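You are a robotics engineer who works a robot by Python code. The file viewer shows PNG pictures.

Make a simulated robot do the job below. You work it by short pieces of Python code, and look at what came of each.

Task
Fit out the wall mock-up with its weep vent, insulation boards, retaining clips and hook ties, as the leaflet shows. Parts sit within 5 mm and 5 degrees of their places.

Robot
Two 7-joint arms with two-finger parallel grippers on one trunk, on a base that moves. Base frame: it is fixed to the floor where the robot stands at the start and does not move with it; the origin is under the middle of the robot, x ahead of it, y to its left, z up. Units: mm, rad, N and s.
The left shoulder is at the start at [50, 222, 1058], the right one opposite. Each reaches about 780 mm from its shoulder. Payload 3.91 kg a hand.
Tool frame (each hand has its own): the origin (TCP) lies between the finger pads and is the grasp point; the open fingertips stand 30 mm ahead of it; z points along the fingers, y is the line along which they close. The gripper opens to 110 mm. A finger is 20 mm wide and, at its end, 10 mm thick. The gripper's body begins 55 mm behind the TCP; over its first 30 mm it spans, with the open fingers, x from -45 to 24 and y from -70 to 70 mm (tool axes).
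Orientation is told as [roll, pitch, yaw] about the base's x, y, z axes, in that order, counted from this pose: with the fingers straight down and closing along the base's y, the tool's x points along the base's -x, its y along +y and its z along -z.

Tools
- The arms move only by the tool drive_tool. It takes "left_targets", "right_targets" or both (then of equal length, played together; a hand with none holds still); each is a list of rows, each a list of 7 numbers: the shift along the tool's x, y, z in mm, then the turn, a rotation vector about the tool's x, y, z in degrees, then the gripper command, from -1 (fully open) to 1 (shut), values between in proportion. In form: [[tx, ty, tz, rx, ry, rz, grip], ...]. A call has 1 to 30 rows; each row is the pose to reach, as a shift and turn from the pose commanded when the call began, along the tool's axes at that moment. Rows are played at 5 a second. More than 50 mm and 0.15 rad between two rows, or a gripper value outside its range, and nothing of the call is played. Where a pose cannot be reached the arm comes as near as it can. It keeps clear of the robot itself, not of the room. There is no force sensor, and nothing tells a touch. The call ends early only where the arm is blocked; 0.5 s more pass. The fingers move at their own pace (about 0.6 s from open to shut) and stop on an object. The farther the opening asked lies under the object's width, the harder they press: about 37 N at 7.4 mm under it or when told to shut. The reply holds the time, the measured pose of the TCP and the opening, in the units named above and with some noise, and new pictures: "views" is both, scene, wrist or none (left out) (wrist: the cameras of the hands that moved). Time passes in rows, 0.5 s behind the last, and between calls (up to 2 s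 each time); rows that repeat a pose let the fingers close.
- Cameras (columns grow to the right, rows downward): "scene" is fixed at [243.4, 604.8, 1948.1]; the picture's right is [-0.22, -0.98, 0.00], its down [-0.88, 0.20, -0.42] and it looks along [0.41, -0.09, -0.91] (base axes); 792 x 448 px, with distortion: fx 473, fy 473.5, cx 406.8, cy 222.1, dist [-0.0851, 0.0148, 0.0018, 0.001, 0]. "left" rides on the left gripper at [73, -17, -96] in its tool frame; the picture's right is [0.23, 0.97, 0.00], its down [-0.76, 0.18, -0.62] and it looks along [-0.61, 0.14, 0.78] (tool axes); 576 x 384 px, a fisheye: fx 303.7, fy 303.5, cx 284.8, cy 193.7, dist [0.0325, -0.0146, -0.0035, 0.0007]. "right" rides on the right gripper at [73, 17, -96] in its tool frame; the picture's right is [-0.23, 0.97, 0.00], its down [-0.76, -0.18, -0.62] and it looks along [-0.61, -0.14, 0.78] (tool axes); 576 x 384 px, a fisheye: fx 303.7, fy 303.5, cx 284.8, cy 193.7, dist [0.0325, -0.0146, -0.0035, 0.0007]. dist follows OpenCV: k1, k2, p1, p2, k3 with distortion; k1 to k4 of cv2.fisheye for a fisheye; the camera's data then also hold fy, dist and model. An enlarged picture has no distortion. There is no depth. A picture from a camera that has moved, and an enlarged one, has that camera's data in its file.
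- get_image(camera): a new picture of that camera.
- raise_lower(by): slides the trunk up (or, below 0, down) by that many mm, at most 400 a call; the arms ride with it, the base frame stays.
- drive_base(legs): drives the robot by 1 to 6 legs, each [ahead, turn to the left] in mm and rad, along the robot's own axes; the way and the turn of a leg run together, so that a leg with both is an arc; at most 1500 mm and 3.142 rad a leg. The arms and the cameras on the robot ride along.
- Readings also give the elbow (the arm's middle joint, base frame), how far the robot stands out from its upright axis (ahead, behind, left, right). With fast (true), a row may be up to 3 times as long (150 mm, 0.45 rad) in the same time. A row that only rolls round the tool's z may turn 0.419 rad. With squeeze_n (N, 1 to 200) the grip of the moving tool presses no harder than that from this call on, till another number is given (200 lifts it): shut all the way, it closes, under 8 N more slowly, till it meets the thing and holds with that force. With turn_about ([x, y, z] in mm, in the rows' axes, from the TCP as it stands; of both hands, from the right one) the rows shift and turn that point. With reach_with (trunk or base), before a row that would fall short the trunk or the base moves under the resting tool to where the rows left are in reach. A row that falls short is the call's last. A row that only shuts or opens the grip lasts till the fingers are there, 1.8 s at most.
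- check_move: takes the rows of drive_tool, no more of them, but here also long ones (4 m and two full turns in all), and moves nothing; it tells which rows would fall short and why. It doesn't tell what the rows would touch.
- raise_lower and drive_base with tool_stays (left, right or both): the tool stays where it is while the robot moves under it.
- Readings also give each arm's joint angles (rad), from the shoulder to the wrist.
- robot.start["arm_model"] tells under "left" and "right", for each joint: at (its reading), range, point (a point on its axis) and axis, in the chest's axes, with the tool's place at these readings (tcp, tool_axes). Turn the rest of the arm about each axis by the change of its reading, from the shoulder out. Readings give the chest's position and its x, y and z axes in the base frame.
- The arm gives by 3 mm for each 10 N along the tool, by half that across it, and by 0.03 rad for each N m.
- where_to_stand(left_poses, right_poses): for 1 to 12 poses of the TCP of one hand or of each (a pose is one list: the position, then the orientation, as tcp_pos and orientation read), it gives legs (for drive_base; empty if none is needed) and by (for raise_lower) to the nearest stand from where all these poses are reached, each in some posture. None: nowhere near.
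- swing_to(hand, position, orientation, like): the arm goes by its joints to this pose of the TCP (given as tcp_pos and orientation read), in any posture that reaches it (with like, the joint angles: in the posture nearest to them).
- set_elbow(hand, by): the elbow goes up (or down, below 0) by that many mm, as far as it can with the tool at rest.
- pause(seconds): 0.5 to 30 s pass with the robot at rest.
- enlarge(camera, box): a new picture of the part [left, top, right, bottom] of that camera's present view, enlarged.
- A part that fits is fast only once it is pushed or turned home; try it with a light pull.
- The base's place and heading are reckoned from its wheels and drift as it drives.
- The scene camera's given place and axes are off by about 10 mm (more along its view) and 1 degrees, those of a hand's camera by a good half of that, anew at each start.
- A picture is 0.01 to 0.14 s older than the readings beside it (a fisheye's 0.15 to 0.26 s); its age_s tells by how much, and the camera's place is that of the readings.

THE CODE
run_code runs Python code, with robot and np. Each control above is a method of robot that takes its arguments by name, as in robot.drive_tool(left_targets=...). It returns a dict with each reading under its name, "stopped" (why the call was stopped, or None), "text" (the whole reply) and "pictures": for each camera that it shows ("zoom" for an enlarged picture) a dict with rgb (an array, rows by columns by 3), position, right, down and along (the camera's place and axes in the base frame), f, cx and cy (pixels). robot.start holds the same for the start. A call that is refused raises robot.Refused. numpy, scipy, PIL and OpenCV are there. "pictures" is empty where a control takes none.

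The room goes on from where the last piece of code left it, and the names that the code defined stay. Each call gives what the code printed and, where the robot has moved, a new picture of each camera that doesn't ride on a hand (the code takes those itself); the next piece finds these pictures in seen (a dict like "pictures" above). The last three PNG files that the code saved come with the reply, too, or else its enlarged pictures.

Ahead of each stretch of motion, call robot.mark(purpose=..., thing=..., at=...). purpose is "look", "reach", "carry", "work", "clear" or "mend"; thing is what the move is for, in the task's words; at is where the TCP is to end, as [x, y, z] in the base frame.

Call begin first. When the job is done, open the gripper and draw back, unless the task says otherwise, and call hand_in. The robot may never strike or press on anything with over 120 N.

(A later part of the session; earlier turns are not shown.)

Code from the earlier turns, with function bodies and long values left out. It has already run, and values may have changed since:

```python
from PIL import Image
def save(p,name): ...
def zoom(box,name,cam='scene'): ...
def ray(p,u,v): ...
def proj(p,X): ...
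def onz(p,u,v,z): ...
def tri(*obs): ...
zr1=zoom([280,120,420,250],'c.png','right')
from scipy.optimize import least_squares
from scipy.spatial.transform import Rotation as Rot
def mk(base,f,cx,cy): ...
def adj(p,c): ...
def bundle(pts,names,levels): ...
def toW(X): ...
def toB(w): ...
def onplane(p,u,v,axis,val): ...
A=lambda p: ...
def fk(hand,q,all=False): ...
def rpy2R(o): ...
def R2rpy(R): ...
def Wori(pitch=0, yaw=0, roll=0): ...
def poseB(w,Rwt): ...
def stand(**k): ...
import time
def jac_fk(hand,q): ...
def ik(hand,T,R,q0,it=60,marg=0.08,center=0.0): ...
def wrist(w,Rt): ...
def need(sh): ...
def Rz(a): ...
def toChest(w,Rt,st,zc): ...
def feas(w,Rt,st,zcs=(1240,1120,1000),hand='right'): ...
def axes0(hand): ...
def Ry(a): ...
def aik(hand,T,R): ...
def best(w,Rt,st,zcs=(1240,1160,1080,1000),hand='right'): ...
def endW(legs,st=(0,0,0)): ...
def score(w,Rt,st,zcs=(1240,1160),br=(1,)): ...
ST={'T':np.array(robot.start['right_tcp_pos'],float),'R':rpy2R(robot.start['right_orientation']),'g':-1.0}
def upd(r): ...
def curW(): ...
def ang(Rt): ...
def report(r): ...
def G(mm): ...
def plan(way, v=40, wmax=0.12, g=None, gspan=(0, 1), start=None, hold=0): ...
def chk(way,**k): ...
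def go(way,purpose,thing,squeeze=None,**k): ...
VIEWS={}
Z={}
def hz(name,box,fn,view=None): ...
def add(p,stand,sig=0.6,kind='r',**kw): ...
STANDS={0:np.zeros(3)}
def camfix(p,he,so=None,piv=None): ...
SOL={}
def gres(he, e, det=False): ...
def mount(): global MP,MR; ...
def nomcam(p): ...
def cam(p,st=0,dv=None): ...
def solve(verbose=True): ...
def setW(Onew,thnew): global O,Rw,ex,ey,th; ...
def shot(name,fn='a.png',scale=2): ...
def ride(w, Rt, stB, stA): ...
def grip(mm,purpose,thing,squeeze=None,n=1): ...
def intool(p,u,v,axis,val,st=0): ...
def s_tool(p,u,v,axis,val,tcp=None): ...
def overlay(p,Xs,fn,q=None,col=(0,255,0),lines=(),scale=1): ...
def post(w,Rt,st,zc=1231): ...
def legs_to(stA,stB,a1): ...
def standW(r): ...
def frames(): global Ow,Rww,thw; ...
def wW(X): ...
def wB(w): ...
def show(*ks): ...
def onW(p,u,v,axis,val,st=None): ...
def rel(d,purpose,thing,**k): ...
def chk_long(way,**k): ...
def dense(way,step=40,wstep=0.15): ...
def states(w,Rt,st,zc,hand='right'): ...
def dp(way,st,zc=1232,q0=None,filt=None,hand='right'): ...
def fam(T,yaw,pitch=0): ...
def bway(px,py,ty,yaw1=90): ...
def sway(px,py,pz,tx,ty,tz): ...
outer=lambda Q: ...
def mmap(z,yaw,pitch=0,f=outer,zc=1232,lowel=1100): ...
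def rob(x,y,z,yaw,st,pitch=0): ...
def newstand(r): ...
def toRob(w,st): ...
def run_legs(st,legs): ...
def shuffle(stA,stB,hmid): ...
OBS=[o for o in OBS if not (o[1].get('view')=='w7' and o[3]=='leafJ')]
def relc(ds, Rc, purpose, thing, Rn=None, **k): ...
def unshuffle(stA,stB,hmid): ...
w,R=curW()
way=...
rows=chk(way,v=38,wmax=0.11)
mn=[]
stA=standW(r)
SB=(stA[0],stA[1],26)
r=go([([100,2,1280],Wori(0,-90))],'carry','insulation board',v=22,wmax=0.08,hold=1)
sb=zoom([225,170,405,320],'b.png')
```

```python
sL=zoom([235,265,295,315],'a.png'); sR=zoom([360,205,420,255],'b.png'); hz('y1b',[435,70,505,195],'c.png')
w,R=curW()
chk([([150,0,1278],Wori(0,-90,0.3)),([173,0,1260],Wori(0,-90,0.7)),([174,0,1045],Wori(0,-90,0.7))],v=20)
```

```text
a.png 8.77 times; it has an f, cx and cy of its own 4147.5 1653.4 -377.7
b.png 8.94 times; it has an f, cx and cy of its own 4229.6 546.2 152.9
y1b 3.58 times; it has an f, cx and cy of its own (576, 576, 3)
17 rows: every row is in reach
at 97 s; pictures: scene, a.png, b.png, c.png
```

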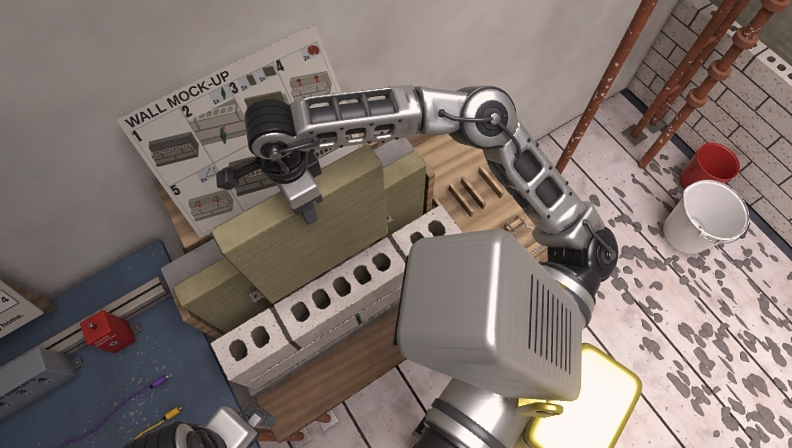

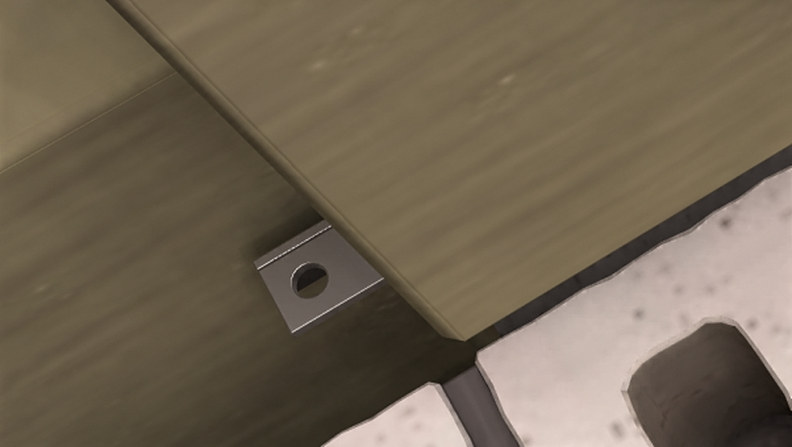

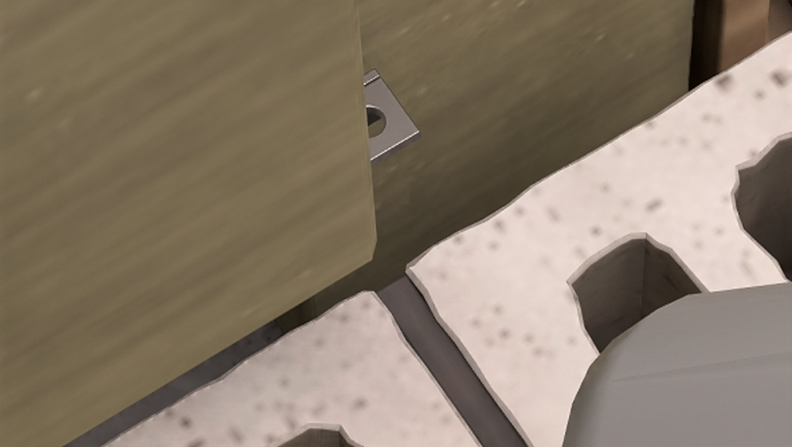

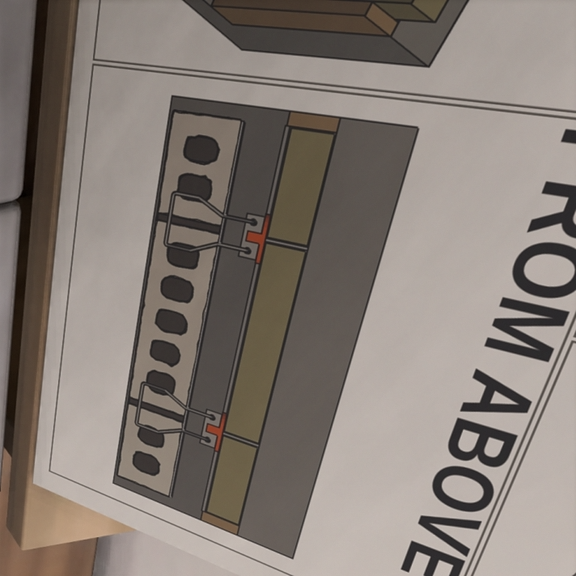

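```python
w,R=curW(); zb=w[2]-(1016.2-726.3); print(w,zb)
print('scene foot L',onW(sL,467,341,2,zb+1.5),onW(sL,443,339,2,zb+3),'mid',onW(sL,790,144,2,zb+1.5),onW(sR,66,446,2,zb+1.5),'R',onW(sR,372,260,2,zb+1.5),onW(sR,377,240,2,zb+3))
print('holes',onW(sL,309,280,2,961.5),onW(sR,418,133,2,961.5))
print('hand: leafJ',onW('y1a',218,366,2,1007),onW('y1a',358,338,2,1007),'leaf edge',onW('y1a',192,10,2,1008),onW('y1a',213,330,2,1008),'web',onW('y1a',204,414,2,961.5),onW('y1a',153,422,2,961.5),'foot',onW('y1a',127,10,2,760),onW('y1a',159,318,2,760),'rail',onW('y1a',51,10,2,777),onW('y1a',108,340,2,777))
show('leafJ','aRw_w')
print('top',[onW(sb,u,vv,2,w[2]+7) for u,vv in [(121,246),(88,183)]])
```

```text
[ 101.05    0.78 1280.4 ] 990.5
scene foot L [ 81.96 143.27 992.  ] [ 84.98 147.69 993.5 ] mid [ 82.74  55.36 992.  ] [ 82.56 -55.76 992.  ] R [  83.19 -145.03  992.  ] [  86.53 -148.7   993.5 ]
holes [129.1  172.08 961.5 ] [ 118.81 -180.48  961.5 ]
hand: leafJ [ 200.81  -95.63 1007.  ] [ 280.35  -97.29 1007.  ] leaf edge [ 198.73   69.49 1008.  ] [ 199.05  -73.12 1008.  ] web [ 198.42 -149.32  961.5 ] [ 163.19 -147.21  961.5 ] foot [200.89  75.76 760.  ] [ 198.79 -150.01  760.  ] rail [146.66  87.76 777.  ] [ 148.38 -153.13  777.  ]
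leafJ [ 200.78 -100.35 1007.77] [1.84 1.7  1.46]
aRw_w [ 200.21 -151.92  961.55] [1.57 1.45 0.83]
top [array([  84.38,  144.18, 1287.4 ]), array([ 127.18,  144.08, 1287.4 ])]
at 97 s; pictures: none, as the robot has not moved
```

```python
Rc=Wori(0,-90,0); Rc2=Wori(0,-90,0.45)
r=relc([[40,0.5,-2],[66,0.5,-7],[68.5,0.5,-20]],Rc,'carry','insulation board',Rn=Rc2,v=18,hold=1); Rc=Rc2
p=shot('y2'); sL=zoom([230,255,290,305],'a.png'); sR=zoom([345,190,405,240],'b.png'); hz('y2a',[270,0,400,150],'c.png')
```

```text
W [ 169.22    0.15 1259.2 ] pitch,yaw,roll [  0.11 -90.05   0.52] width 49.8 q [ 2.12 -0.05 -1.96  0.68 -0.93  1.76 -0.55] elbowW [   8.46 -230.76 1382.8 ] chest z 1233.3 stopped None
a.png 8.78 times; it has an f, cx and cy of its own 4154.8 1700.0 -289.8
b.png 8.93 times; it has an f, cx and cy of its own 4222.0 680.5 287.0
y2a 3.02 times; it has an f, cx and cy of its own (576, 576, 3)
at 98 s; pictures: scene, a.png, b.png, c.png
```

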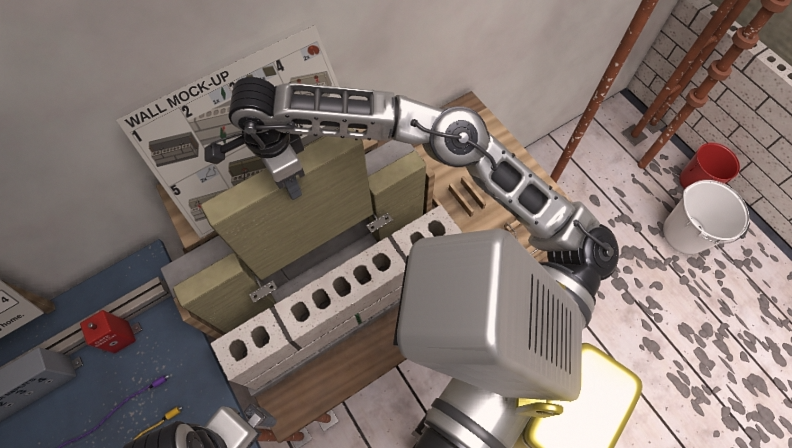

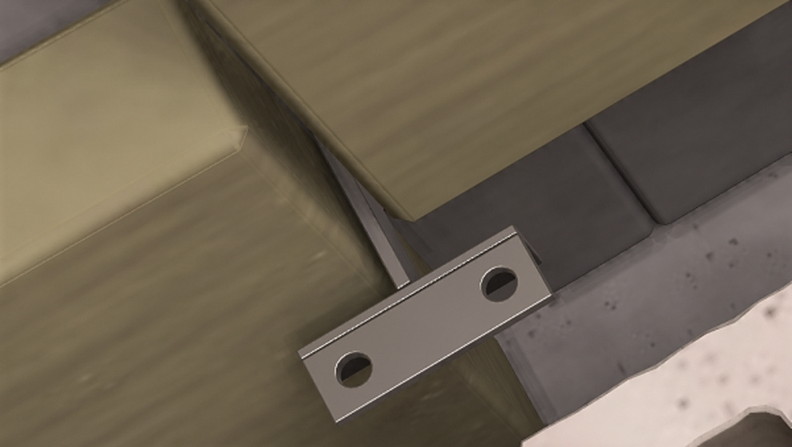

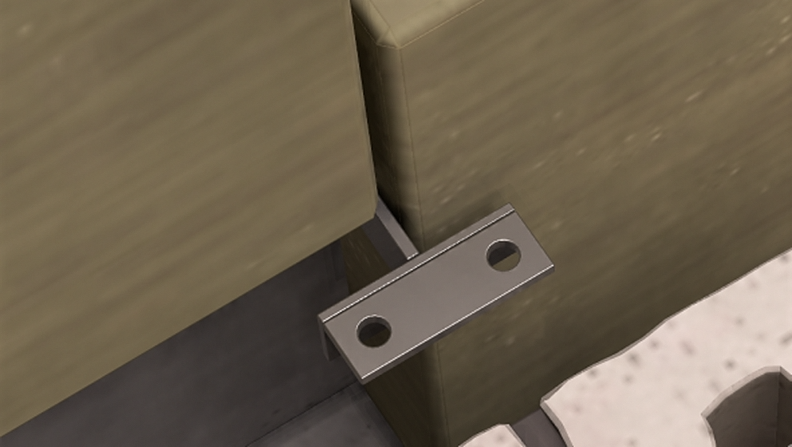

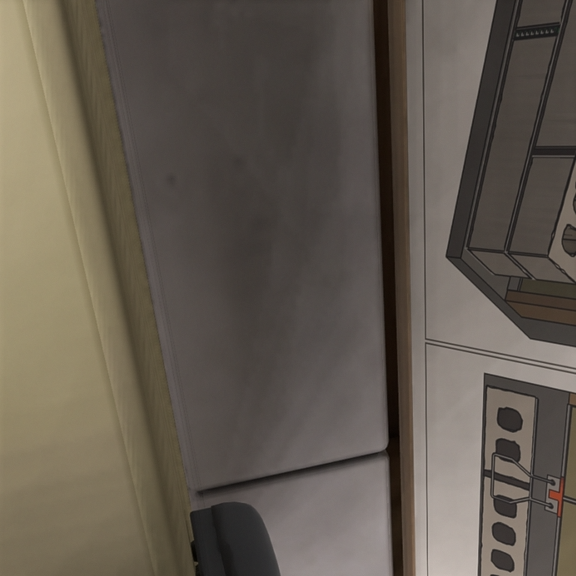

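```python
w,R=curW(); zb=w[2]-(1016.2-726.3)
print('L foot',onW(sL,416,221,2,zb+1.5),onW(sL,392,218,2,zb+3),onW(sL,790,1,2,zb+1.5),'web',onW(sL,410,282,2,961.5),onW(sL,399,289,2,961.5))
print('R foot',onW(sR,373,218,2,zb+1.5),onW(sR,378,198,2,zb+3),onW(sR,1,434,2,zb+1.5),'web',onW(sR,409,260,2,961.5),onW(sR,418,255,2,961.5))
print('hand: board silhouette',onW('y2a',97,2,2,1008),onW('y2a',188,490,2,1008),'leaf crease',onW('y2a',106,2,2,1009),onW('y2a',199,490,2,1009),'leaf back',onW('y2a',373,2,2,1008),onW('y2a',388,445,2,1008))
```

```text
L foot [151.05 141.32 970.8 ] [154.37 145.82 972.3 ] [151.53  35.77 970.8 ] web [141.6  150.47 961.5 ] [141.47 153.57 961.5 ]
R foot [ 152.72 -146.86  970.8 ] [ 156.27 -150.7   972.3 ] [152.88 -35.59 970.8 ] web [ 141.26 -150.16  961.5 ] [ 141.19 -152.89  961.5 ]
hand: board silhouette [ 197.64   68.06 1008.  ] [ 197.71  -94.84 1008.  ] leaf crease [ 200.27   67.47 1009.  ] [ 202.09  -95.4  1009.  ] leaf back [ 279.04   49.21 1008.  ] [ 278.72  -94.42 1008.  ]
at 98 s; pictures: none, as the robot has not moved
```

```python
Rc2=Wori(-0.1,-90.25,0.75)
r=relc([[0.5,2.4,-2]],Rc,'carry','insulation board',Rn=Rc2,v=8); Rc=Rc2
w,R=curW()
r=relc([[0.3,0,-30],[1.9,0,1076-w[2]]],Rc,'carry','insulation board',v=18,hold=1)
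p=shot('y3'); sb=zoom([225,170,405,320],'b.png')
```

```text
W [ 170.9     2.21 1258.3 ] pitch,yaw,roll [  0.06 -90.22   0.34] width 49.8 q [ 2.11 -0.07 -1.96  0.64 -0.93  1.77 -0.56] elbowW [   5.67 -224.18 1381.6 ] chest z 1232.3 stopped None
W [ 172.66    3.93 1075.4 ] pitch,yaw,roll [ -0.23 -90.22   0.11] width 49.8 q [ 1.9   0.05 -2.08  1.03 -1.03  1.34 -0.39] elbowW [  44.65 -252.13 1320.6 ] chest z 1232.7 stopped None
b.png 2.94 times; it has an f, cx and cy of its own 1389.8 670.1 155.6
at 102 s; pictures: scene, a.png, b.png
```

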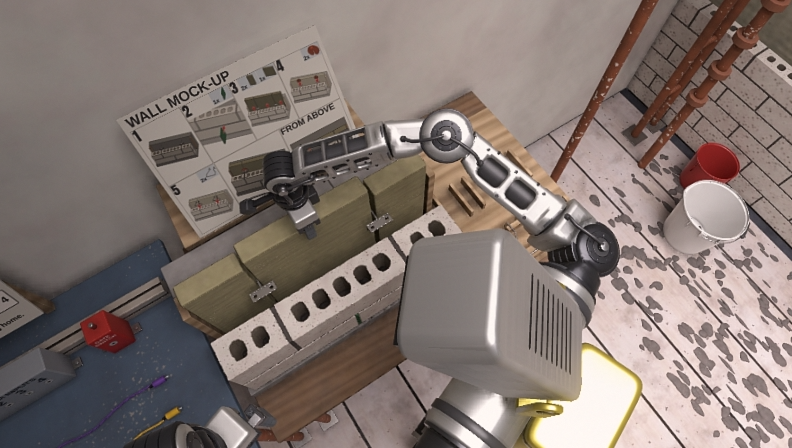

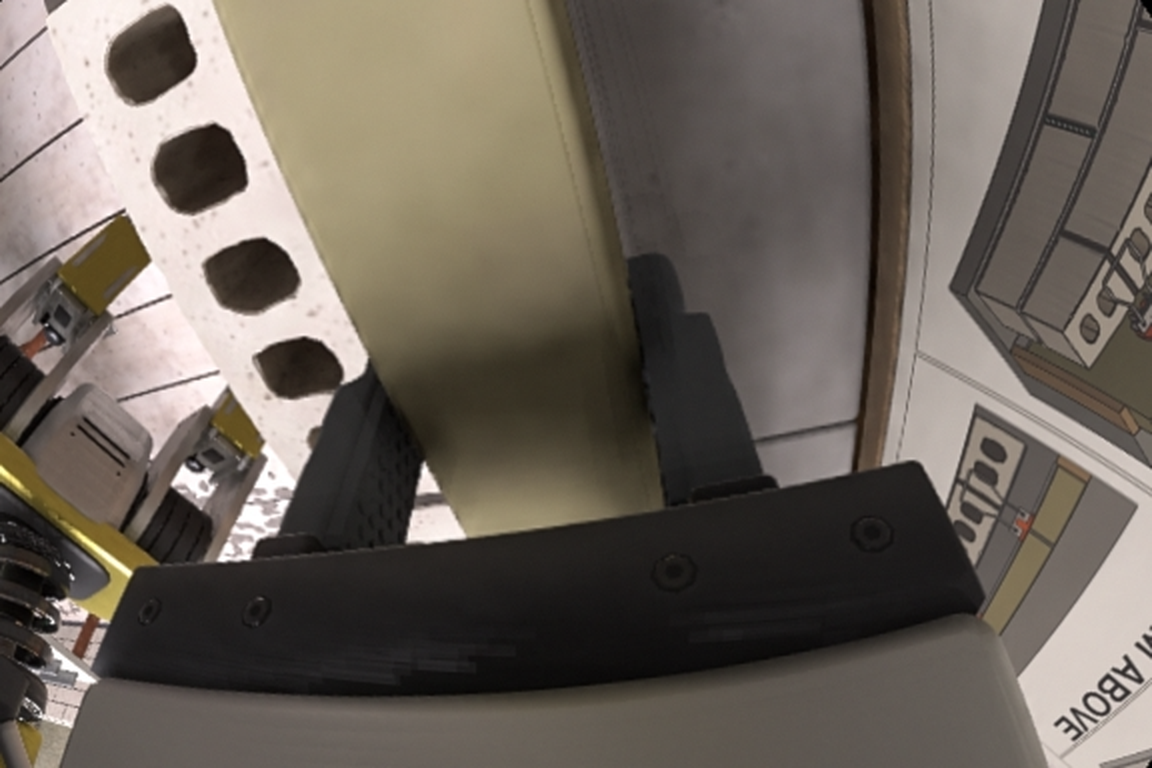

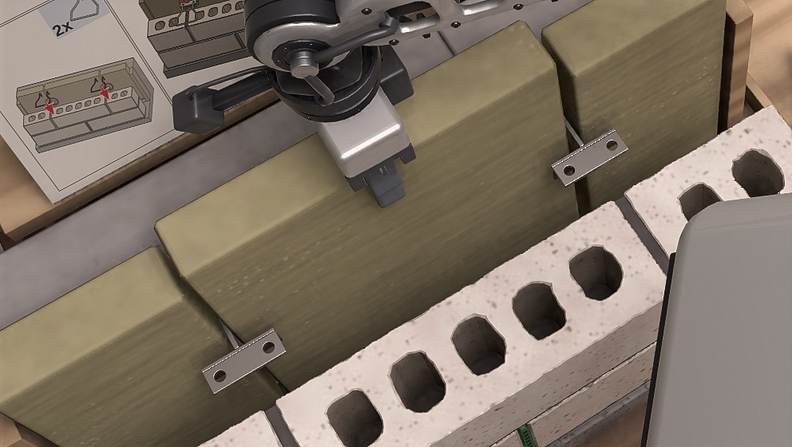

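```python
w,R=curW()
r=relc([[0,-0.7,1046.3-w[2]]],Rc,'carry','insulation board',v=7,hold=1)
p=shot('y4'); sb=zoom([225,170,405,320],'b.png')
```

```text
W [ 172.96    3.29 1048.9 ] pitch,yaw,roll [ -0.23 -90.22   0.11] width 49.8 q [ 1.85  0.05 -2.1   1.04 -1.05  1.29 -0.38] elbowW [  50.02 -247.96 1307.6 ] chest z 1232.8 stopped None
b.png 2.94 times; it has an f, cx and cy of its own 1389.8 670.1 155.6
at 104 s; pictures: scene, a.png, b.png
```

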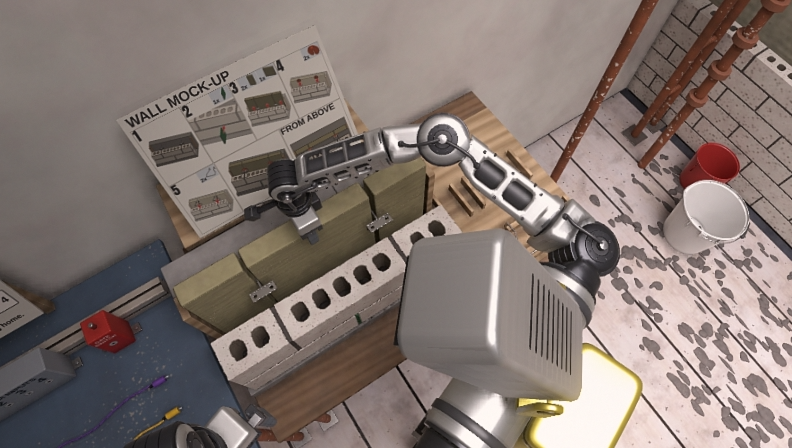

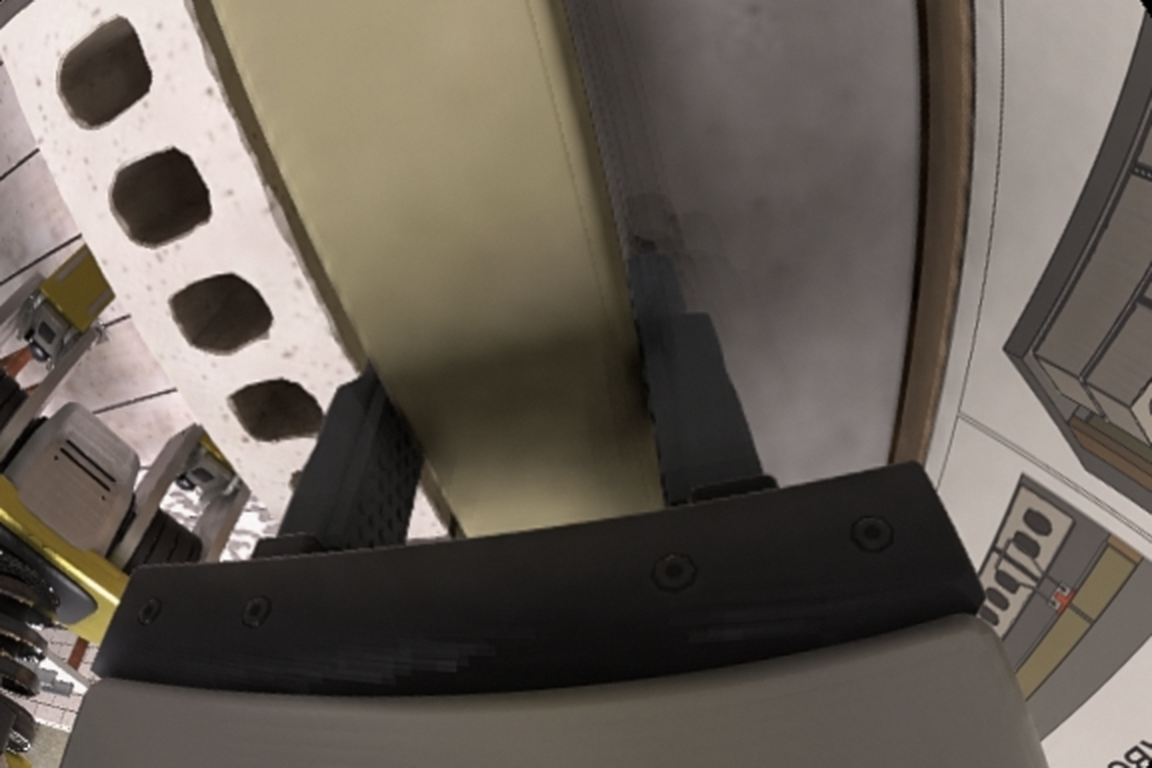

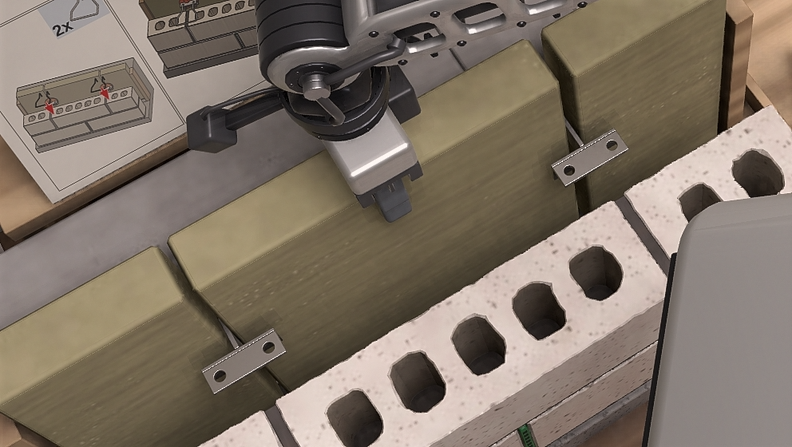

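```python
r=grip(80,'clear','insulation board')
stA=standW(r); w,R=curW()
def T2(*obs): 
    X_,e=tri(*[((cam(Z[p] if isinstance(p,str) else p,st) if st is not None else adj(p,SOL['cS'])),u,v) for p,st,u,v in obs]); return wW(X_).round(1),e
show('t1a','t1b','t1c','t1d','c1tab','c2tab')
print('tab top back L',T2(('v1i',0,274,381),('v2b',0,195,249)),'R',T2(('v1i',0,344,366),(zr1,0,301,249)))
for xx in (-73,-75):
    print(xx,'slot top',onW('v2b',181,115,0,xx,0),onW('v2b',210,110,0,xx,0),'slot low',onW('v2b',165,48,0,xx,0),onW('v2b',195,41,0,xx,0))
    pts_=np.array([onW('v2b',u,v,0,xx,0) for u,v in [(24,80),(19,140),(45,193),(100,234),(170,252),(331,198),(372,140),(383,70),(356,0)]])
    A_=np.c_[2*pts_[:,1:],np.ones(len(pts_))]; c=np.linalg.lstsq(A_,(pts_[:,1:]**2).sum(1),rcond=None)[0]; print('  disc centre',c[:2],'r',np.sqrt(c[2]+c[0]**2+c[1]**2))
print('from above',[onW('w2c',u,v,2,z,2) for u,v,z in [(76,183,788),(93,174,788),(99,217,788),(116,205,788),(91,227,785),(99,242,785),(184,328,788),(195,324,788),(200,355,788),(190,362,785),(196,371,785)]])
Image.fromarray(np.array(Z['w2c']['rgb'],dtype=np.uint8)[150:400,60:310]).resize((1000,1000),Image.LANCZOS).save('a.png')
```

```text
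W [ 172.94    4.15 1046.2 ] pitch,yaw,roll [ -0.4  -90.22   0.74] width 79.9 q [ 1.85  0.06 -2.1   1.06 -1.06  1.28 -0.37] elbowW [  51.2  -249.12 1306.  ] chest z 1232.7 stopped None
t1a [ -93.52 -613.21  769.54] [1.77 1.37 1.13]
t1b [ -95.02 -599.96  770.85] [1.56 1.38 1.04]
t1c [ -98.25 -614.33  787.94] [1.48 1.14 0.83]
t1d [ -96.87 -601.14  787.36] [1.39 1.2  0.82]
c1tab [ -94.88 -607.63  786.91] [1.21 0.77 1.09]
c2tab [ -15.71 -607.86  787.05] [1.51 0.91 1.11]
tab top back L (array([ -80.1, -614.1,  788.5]), [0.0, 0.0]) R (array([ -81.5, -601.9,  789.9]), [0.8, 0.8])
-73 slot top [ -73.   -608.41  759.82] [ -73.   -602.84  760.11] slot low [ -73.   -608.45  745.1 ] [ -73.   -602.53  745.12]
  disc centre [-605.39  754.71] r 34.82827753604764
-75 slot top [ -75.   -609.18  760.56] [ -75.   -603.7   760.84] slot low [ -75.   -609.22  746.07] [ -75.   -603.39  746.09]
  disc centre [-606.21  755.53] r 34.27603054456661
from above [array([ -98.57, -614.3 ,  788.  ]), array([ -98.88, -601.19,  788.  ]), array([ -82.26, -615.43,  788.  ]), array([ -83.82, -600.69,  788.  ]), array([ -80.44, -626.63,  785.  ]), array([ -73.16, -628.55,  785.  ]), array([ -19.54, -613.28,  788.  ]), array([ -19.33, -604.41,  788.  ]), array([  -3.11, -615.75,  788.  ]), array([  -1.58, -628.05,  785.  ]), array([   4.32, -628.56,  785.  ])]
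at 105 s; pictures: scene, a.png
```

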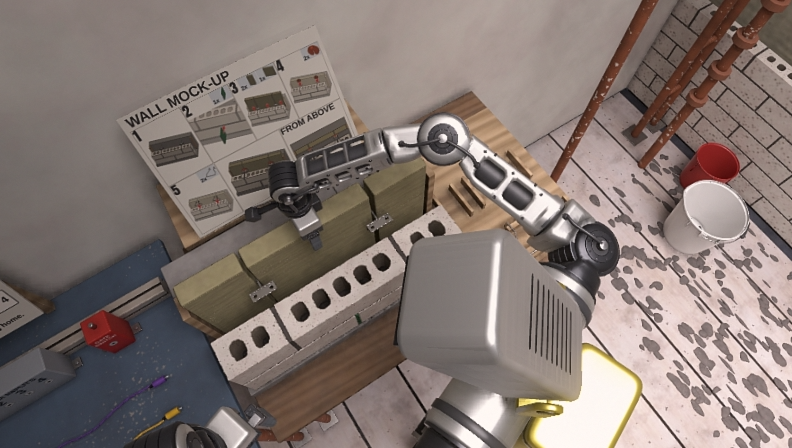

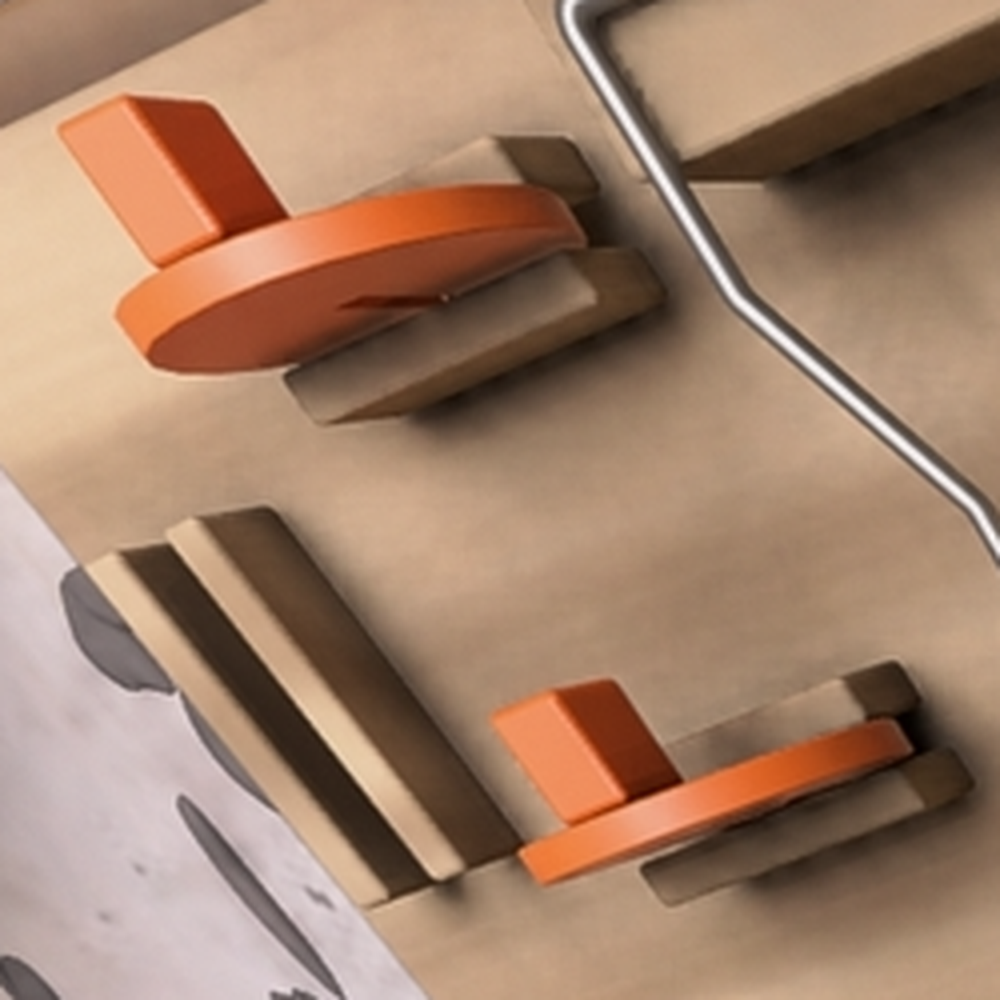

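```python
def rows_long(way):
    w0,r0=curW(); return [list(map(float,np.r_[r0.T@(np.array(p,float)-w0),np.degrees(Rot.from_matrix(r0.T@R).as_rotvec()),ST['g']])) for p,R in way]
def test(way):
    t=robot.check_move(right_targets=rows_long(way))['text']
    return 'ok' if 'every row' in t else t[t.find('(row'):][:60]
def pickway(px,py,pz,p=0): return [([px+10,py+10,pz+110],Wori(p)),([px,py,pz],Wori(p)),([px+10,py+10,pz+110],Wori(p))]
def placeway(tx,ty,tz): return [([tx-15,ty,tz+60],Wori(0)),([tx,ty,tz],Wori(0)),([tx-15,ty,tz+60],Wori(0))]
mid=([50,-350,1050],Wori(0))
pre=[([172,3,1110],Wori(0,-90)),rob(450,-150,1110,-20,stA)]
t0=time.time()
for c in [(-400,-172),(-385,-130),(-385,-90),(-420,-130)]:
  for h in (-8,0,8,16,24):
    st=c+(h,); o=[]
    for pk,pl in ((pickway(-90,-607,808,7),placeway(131,-152,1008)),(pickway(-10,-607,808,7),placeway(131,152,1008)),(pickway(-68,-506,793),placeway(45,-152,990)),(pickway(-68,-398,793),placeway(45,152,990))):
        wy=[mid]+pk+[mid]+(pl if pl[0][0][1]<0 or h>=16 else [])
        o.append(test(pre+[ride(a,b,st,stA) for a,b in wy]))
    print(st,o)
print(time.time()-t0)
```

```text
(-400, -172, -8) ['ok', 'ok', 'ok', 'ok']
(-400, -172, 0) ['ok', 'ok', 'ok', 'ok']
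(-400, -172, 8) ['ok', 'ok', 'ok', 'ok']
(-400, -172, 16) ['ok', '(row 8: joint 2 at its end (1 is at the shoulder); short by ', 'ok', '(row 8: joint 2 at its end (1 is at the shoulder); short by ']
(-400, -172, 24) ['ok', '(row 8: the arm is stretched; short by 58.0 mm and 0.0 rad; ', 'ok', '(row 8: joint 2 at its end (1 is at the shoulder); short by ']
(-385, -130, -8) ['ok', 'ok', 'ok', 'ok']
(-385, -130, 0) ['ok', 'ok', 'ok', 'ok']
(-385, -130, 8) ['ok', 'ok', 'ok', 'ok']
(-385, -130, 16) ['ok', '(row 8: joint 2 at its end (1 is at the shoulder); short by ', 'ok', '(row 8: joint 2 at its end (1 is at the shoulder); short by ']
(-385, -130, 24) ['ok', '(row 8: joint 2 at its end (1 is at the shoulder); short by ', 'ok', 'ok']
(-385, -90, -8) ['ok', '(row 5: joint 7 at its end (1 is at the shoulder); short by ', 'ok', 'ok']
(-385, -90, 0) ['ok', '(row 5: joint 7 at its end (1 is at the shoulder); short by ', 'ok', 'ok']
(-385, -90, 8) ['ok', '(row 5: joint 7 at its end (1 is at the shoulder); short by ', 'ok', 'ok']
(-385, -90, 16) ['(row 4: joint 7 at its end (1 is at the shoulder); short by ', '(row 4: joint 7 at its end (1 is at the shoulder); short by ', 'ok', 'ok']
(-385, -90, 24) ['(row 4: joint 7 at its end (1 is at the shoulder); short by ', '(row 4: joint 7 at its end (1 is at the shoulder); short by ', 'ok', 'ok']
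(-420, -130, -8) ['ok', 'ok', 'ok', 'ok']
(-420, -130, 0) ['ok', 'ok', 'ok', 'ok']
(-420, -130, 8) ['ok', 'ok', 'ok', 'ok']
(-420, -130, 16) ['ok', '(row 8: joint 2 at its end (1 is at the shoulder); short by ', 'ok', '(row 8: joint 2 at its end (1 is at the shoulder); short by ']
(-420, -130, 24) ['ok', '(row 8: the arm is stretched; short by 37.0 mm and 0.0 rad; ', 'ok', 'ok']
47.24146294593811
at 105 s; pictures: scene
```

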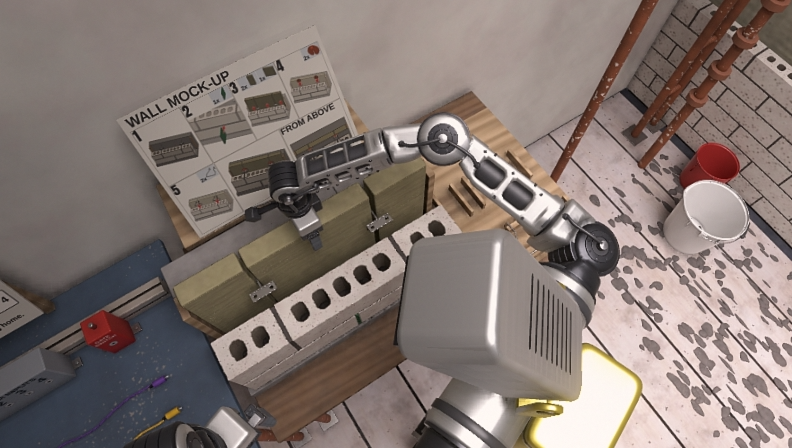

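```python
def alljobs(st):
    o=[]
    for pk,pl in ((pickway(-90,-607,808,7),placeway(131,-152,1008)),(pickway(-10,-607,808,7),placeway(131,152,1008)),(pickway(-68,-506,793),placeway(45,-152,990)),(pickway(-68,-398,793),placeway(45,152,990))):
        o.append(test(pre+[ride(a,b,st,stA) for a,b in [mid]+pk+[mid]+pl])[:45])
    return o
t0=time.time()
for c in [(-392,-169),(-380,-145),(-400,-140)]:
  for h in (30,36,42,48):
    print(c,h,alljobs(c+(h,)))
print(time.time()-t0)
```

```text
(-392, -169) 30 ['ok', '(row 8: the arm is stretched; short by 24.0 m', 'ok', 'ok']
(-392, -169) 36 ['ok', '(row 9: the arm is stretched; short by 17.0 m', 'ok', 'ok']
(-392, -169) 42 ['(row 4: joint 2, 7 at its end (1 is at the sh', '(row 4: joint 7 at its end (1 is at the shoul', 'ok', '(row 4: joint 4 at its end (1 is at the shoul']
(-392, -169) 48 ['(row 4: joint 2 at its end (1 is at the shoul', '(row 4: joint 2, 7 at its end (1 is at the sh', '(row 5: joint 2, 3 at its end (1 is at the sh', '(row 4: joint 4 at its end (1 is at the shoul']
(-380, -145) 30 ['(row 4: joint 7 at its end (1 is at the shoul', '(row 9: the arm is stretched; short by 4.0 mm', 'ok', 'ok']
(-380, -145) 36 ['(row 4: joint 2, 7 at its end (1 is at the sh', '(row 4: joint 7 at its end (1 is at the shoul', 'ok', '(row 4: joint 4 at its end (1 is at the shoul']
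(-380, -145) 42 ['(row 4: joint 2, 7 at its end (1 is at the sh', '(row 4: joint 2, 7 at its end (1 is at the sh', 'ok', '(row 4: joint 4 at its end (1 is at the shoul']
(-380, -145) 48 ['(row 4: joint 2 at its end (1 is at the shoul', '(row 4: joint 2 at its end (1 is at the shoul', '(row 5: joint 2, 3 at its end (1 is at the sh', '(row 4: joint 2, 4 at its end (1 is at the sh']
(-400, -140) 30 ['(row 4: joint 7 at its end (1 is at the shoul', '(row 9: the arm is stretched; short by 61.0 m', 'ok', 'ok']
(-400, -140) 36 ['(row 4: joint 2, 7 at its end (1 is at the sh', '(row 4: joint 7 at its end (1 is at the shoul', 'ok', 'ok']
(-400, -140) 42 ['(row 4: joint 2, 7 at its end (1 is at the sh', '(row 4: joint 2, 7 at its end (1 is at the sh', 'ok', 'ok']
(-400, -140) 48 ['(row 4: joint 2 at its end (1 is at the shoul', '(row 4: joint 2, 7 at its end (1 is at the sh', 'ok', '(row 8: joint 1, 2 at its end (1 is at the sh']
46.67913031578064
at 105 s; pictures: scene
```

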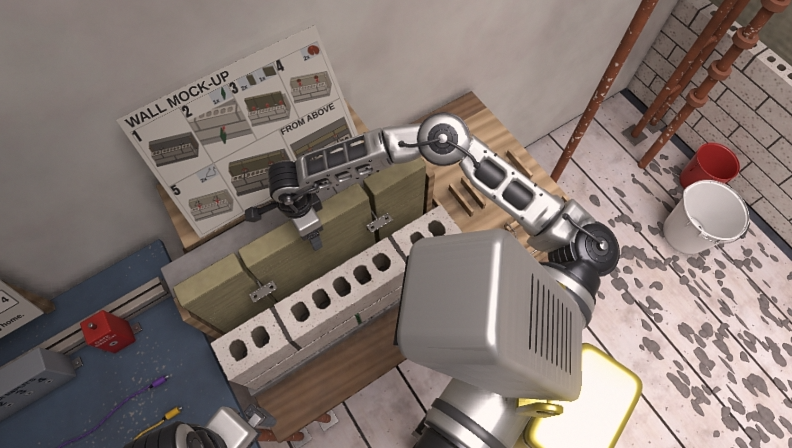

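```python
up=[([172,3,1110],Wori(0,-90)),([110,-170,1100],Wori(0,-40))]
mid=([60,-380,1040],Wori(3,-5))
wy=up+[mid]+pickway(-90,-607,808,7)+[mid]+placeway(131,-152,1008)+[mid]+pickway(-10,-607,808,7)+[mid]
print(test(wy[:10])); print(test(up+[mid]+pickway(-10,-607,808,7)+[mid]))
for st in [tuple(stA),(-392,-169,19.7),(-343,-152,5)]:
    for pk in (pickway(-90,-607,808,7),pickway(-10,-607,808,7)):
        d_=dp([([110,-170,1100],Wori(0,-40)),mid]+pk[:2],st,filt=outer); print(np.round(st),round(d_[0],2),d_[1][-1] if d_[0]>0 else d_[1])
for dx,dy,dz in ((8,-8,-6),(-8,-8,-6),(-8,8,-6)):
    print([test(up+[mid]+pickway(px+dx,-607+dy,808+dz,p_)[:2]) for px in(-90,-10) for p_ in (0,12)])
```

```text
ok
ok
[-343. -152.   20.] 0.11 [ 1.13  1.97 -2.34  1.92 -2.15  0.32 -2.5 ]
[-343. -152.   20.] 0.18 [ 0.51  1.76 -1.7   1.78 -1.81  0.28 -2.59]
[-392. -169.   20.] 0.24 [ 1.08  1.86 -2.2   1.89 -2.07  0.39 -2.46]
[-392. -169.   20.] 0.24 [ 0.41  1.69 -1.45  1.71 -1.71  0.41 -2.65]
[-343 -152    5] 0.23 [ 0.92  1.68 -1.92  1.91 -2.07  0.51 -2.55]
[-343 -152    5] 0.28 [ 0.31  1.51 -1.11  1.72 -1.87  0.68 -2.72]
['ok', 'ok', 'ok', 'ok']
['ok', 'ok', 'ok', 'ok']
['ok', 'ok', 'ok', 'ok']
at 105 s; pictures: scene
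```

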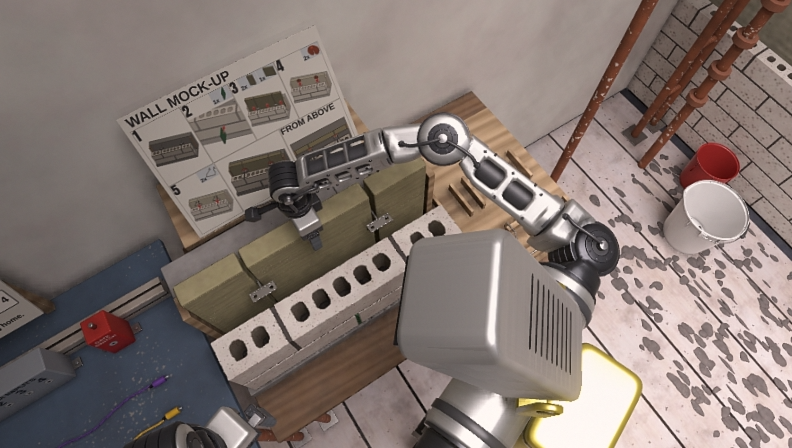

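```python
w,R=curW()
r=go([(w+[0,0,55],Wori(0,-88)),([140,-70,1118],Wori(0,-55)),([105,-175,1100],Wori(0,-12))],'reach','retaining clip',g=G(36),gspan=(0.45,1),v=32,wmax=0.12,hold=1)
p=shot('z1'); sb=zoom([165,150,440,350],'b.png')
```

```text
W [ 102.51 -175.27 1100.1 ] pitch,yaw,roll [  0.29 -11.9   -0.06] width 35.9 q [ 2.08  0.73 -2.01  1.9  -1.25  1.38 -1.53] elbowW [  37.4  -448.97 1343.4 ] chest z 1232.3 stopped None
b.png 2.18 times; it has an f, cx and cy of its own 1029.6 630.6 161.5
at 108 s; pictures: scene, a.png, b.png
```

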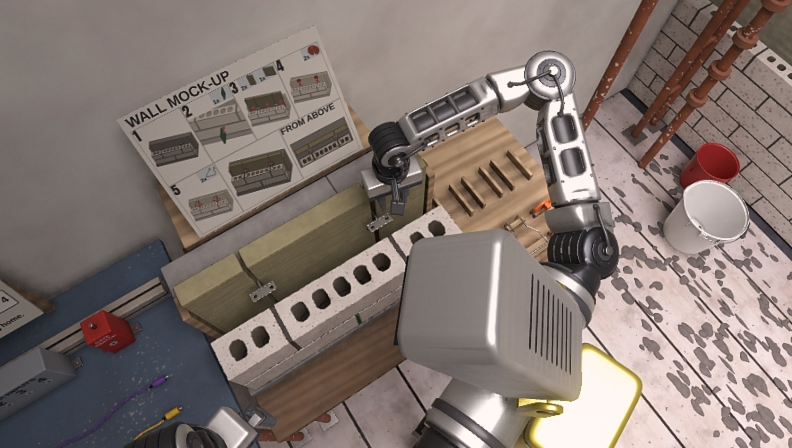

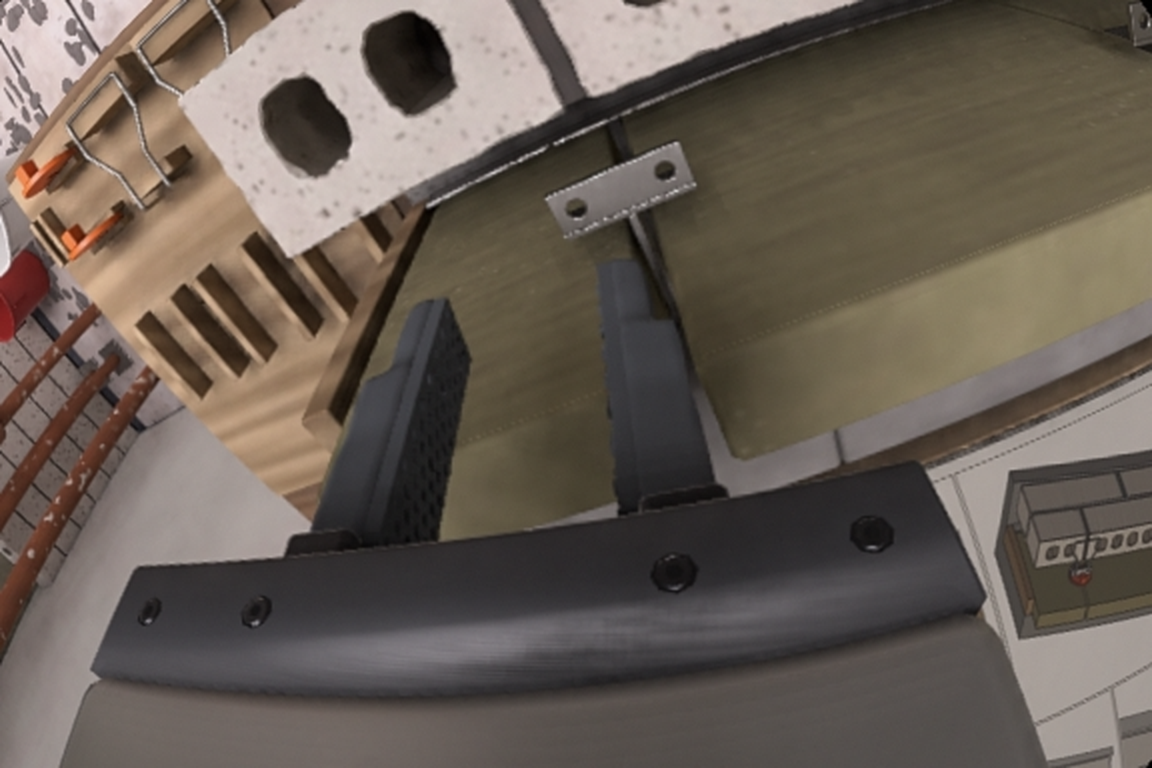

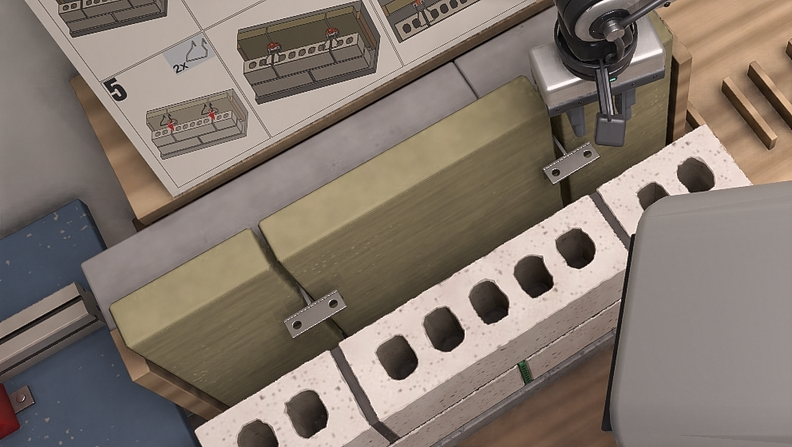

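```python
hz('z1a',[255,35,365,145],'a.png'); hz('z1b',[0,0,160,140],'b.png'); hz('z1c',[535,0,576,45],'c.png')
```

```text
z1a 4.48 times; it has an f, cx and cy of its own (576, 576, 3)
z1b 0.97 times; it has an f, cx and cy of its own (576, 576, 3)
z1c 1.32 times; it has an f, cx and cy of its own (576, 576, 3)
at 108 s; pictures: a.png, b.png, c.png
```

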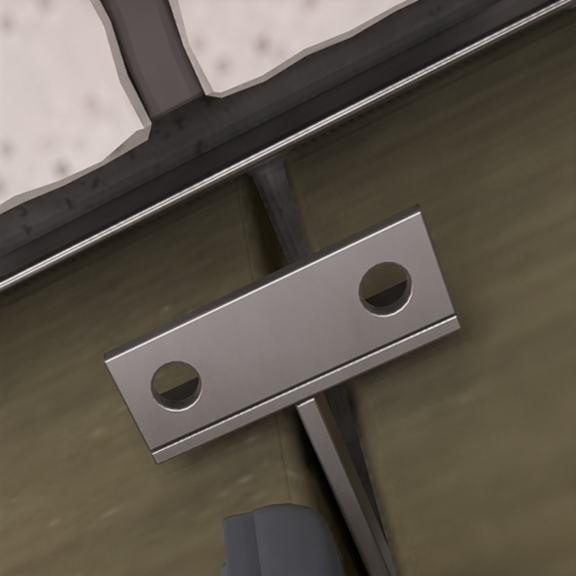

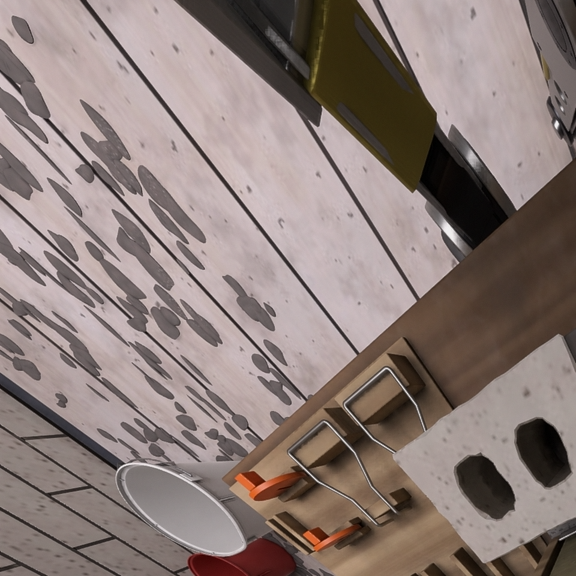

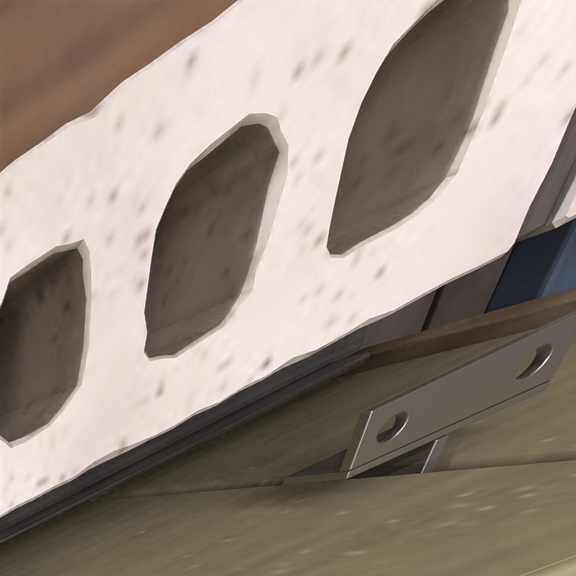

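```python
def locate(k,views):
    ob=[o for o in OBS if o[0]=='r' and o[1]['view'] in views and o[3] in SOL['X']]
    L=[np.stack([o[1]['right'],o[1]['down'],o[1]['along']])@ray(o[1],o[4],o[5])[1] for o in ob]; NC={v:nomcam(VIEWS[v]) for v in views}
    def res(x,det=False):
        out=[]; Q={}
        for j,v in enumerate(views):
            q={'position':NC[v][0]}; q['right'],q['down'],q['along']=NC[v][1].T; Q[v]=camfix(q,SOL['he']+x[3+6*j:9+6*j],x[:3],STANDS[k])
        for o,l in zip(ob,L):
            q=Q[o[1]['view']]; c=np.stack([q['right'],q['down'],q['along']])@(SOL['X'][o[3]]-q['position']); l=l/np.linalg.norm(l); e=c-l*(c@l)
            out.append(np.linalg.norm(e) if det else e/np.hypot(o[6],0.4))
        if det: return out
        return np.r_[np.ravel(out),x[:3]/[30,30,3],(x[3:].reshape(-1,6)/[.5,.5,.5,.12,.12,.12]).ravel()]
    s=least_squares(res,np.r_[SOL['so'][k],np.zeros(6*len(views))],loss='soft_l1'); SOL['so'][k]=s.x[:3]
    for j,v in enumerate(views): SOL['dv'][v]=s.x[3+6*j:9+6*j]
    print('stand',s.x[:3],'view',s.x[3:].reshape(-1,6),[(o[3],round(float(d),1)) for o,d in zip(ob,res(s.x,True))]); frames()
k=newstand(r)
add('z1a',k,sig=0.3,aRh_r=(176,386),aRh_l=(385,289),aR_fr=(105,360),aR_fl=(419,210),aR_br=(157,463),aR_bl=(460,328),aRw_p=(305,402))
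add('z1a',k,sig=0.8,jRbr=(151,123),jRbl=(207,94))
add('z1b',k,sig=1.2,tie1L=(387,369),tie1R=(345,405),tie2L=(324,422),tie2R=(290,452),tie2HookL=(395,511),tie2HookR=(376,524),brickFR=(392,456),brickBR=(479,562))
add('z1c',k,sig=1.0,aLh_r=(392,426),aLh_l=(534,361))
locate(k,['z1']); report(r); print(standW(r))
print('hole dia',np.linalg.norm(onW('z1a',151,386,2,961.4)-onW('z1a',201,386,2,961.4)),'web',onW('z1a',297,405,2,961.4),onW('z1a',314,398,2,961.4))
r=go([([60,-380,1040],Wori(3,-4)),([-40,-560,930],Wori(6)),([-84,-606,868],Wori(7))],'reach','retaining clip',v=38,hold=1)
p=shot('z2'); hz('z2a',[200,40,400,200],'b.png')
```

```text
stand [-0.95 14.    0.13] view [[ 0.    0.31 -0.44  0.03 -0.09 -0.07]] [('aRh_r', 0.0), ('aRh_l', 0.2), ('aR_fr', 0.6), ('aR_fl', 0.5), ('aR_br', 0.4), ('aR_bl', 0.6), ('aRw_p', 0.1), ('jRbr', 0.6), ('jRbl', 0.2), ('tie1L', 1.4), ('tie1R', 1.6), ('tie2L', 1.2), ('tie2R', 2.3), ('tie2HookL', 1.5), ('tie2HookR', 1.7), ('brickFR', 0.9), ('brickBR', 3.2), ('aLh_r', 0.9)]
W [ 107.76 -175.82 1100.1 ] pitch,yaw,roll [  0.29 -12.61  -0.06] width 35.9 q [ 2.08  0.73 -2.01  1.9  -1.25  1.38 -1.53] elbowW [  39.28 -448.7  1343.4 ] chest z 1232.3 stopped None
[-337.89 -147.26   18.96]
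hole dia 8.975759053861754 web [ 141.35 -153.34  961.4 ] [ 141.46 -150.08  961.4 ]
W [ -83.45 -605.19  869.7 ] pitch,yaw,roll [6.76 0.11 0.11] width 35.9 q [ 1.37  2.29 -2.21  2.07 -1.91  0.7  -2.92] elbowW [-314.22 -626.69 1256.9 ] chest z 1234.5 stopped None
z2a 2.54 times; it has an f, cx and cy of its own (576, 576, 3)
at 112 s; pictures: scene, a.png, b.png
```

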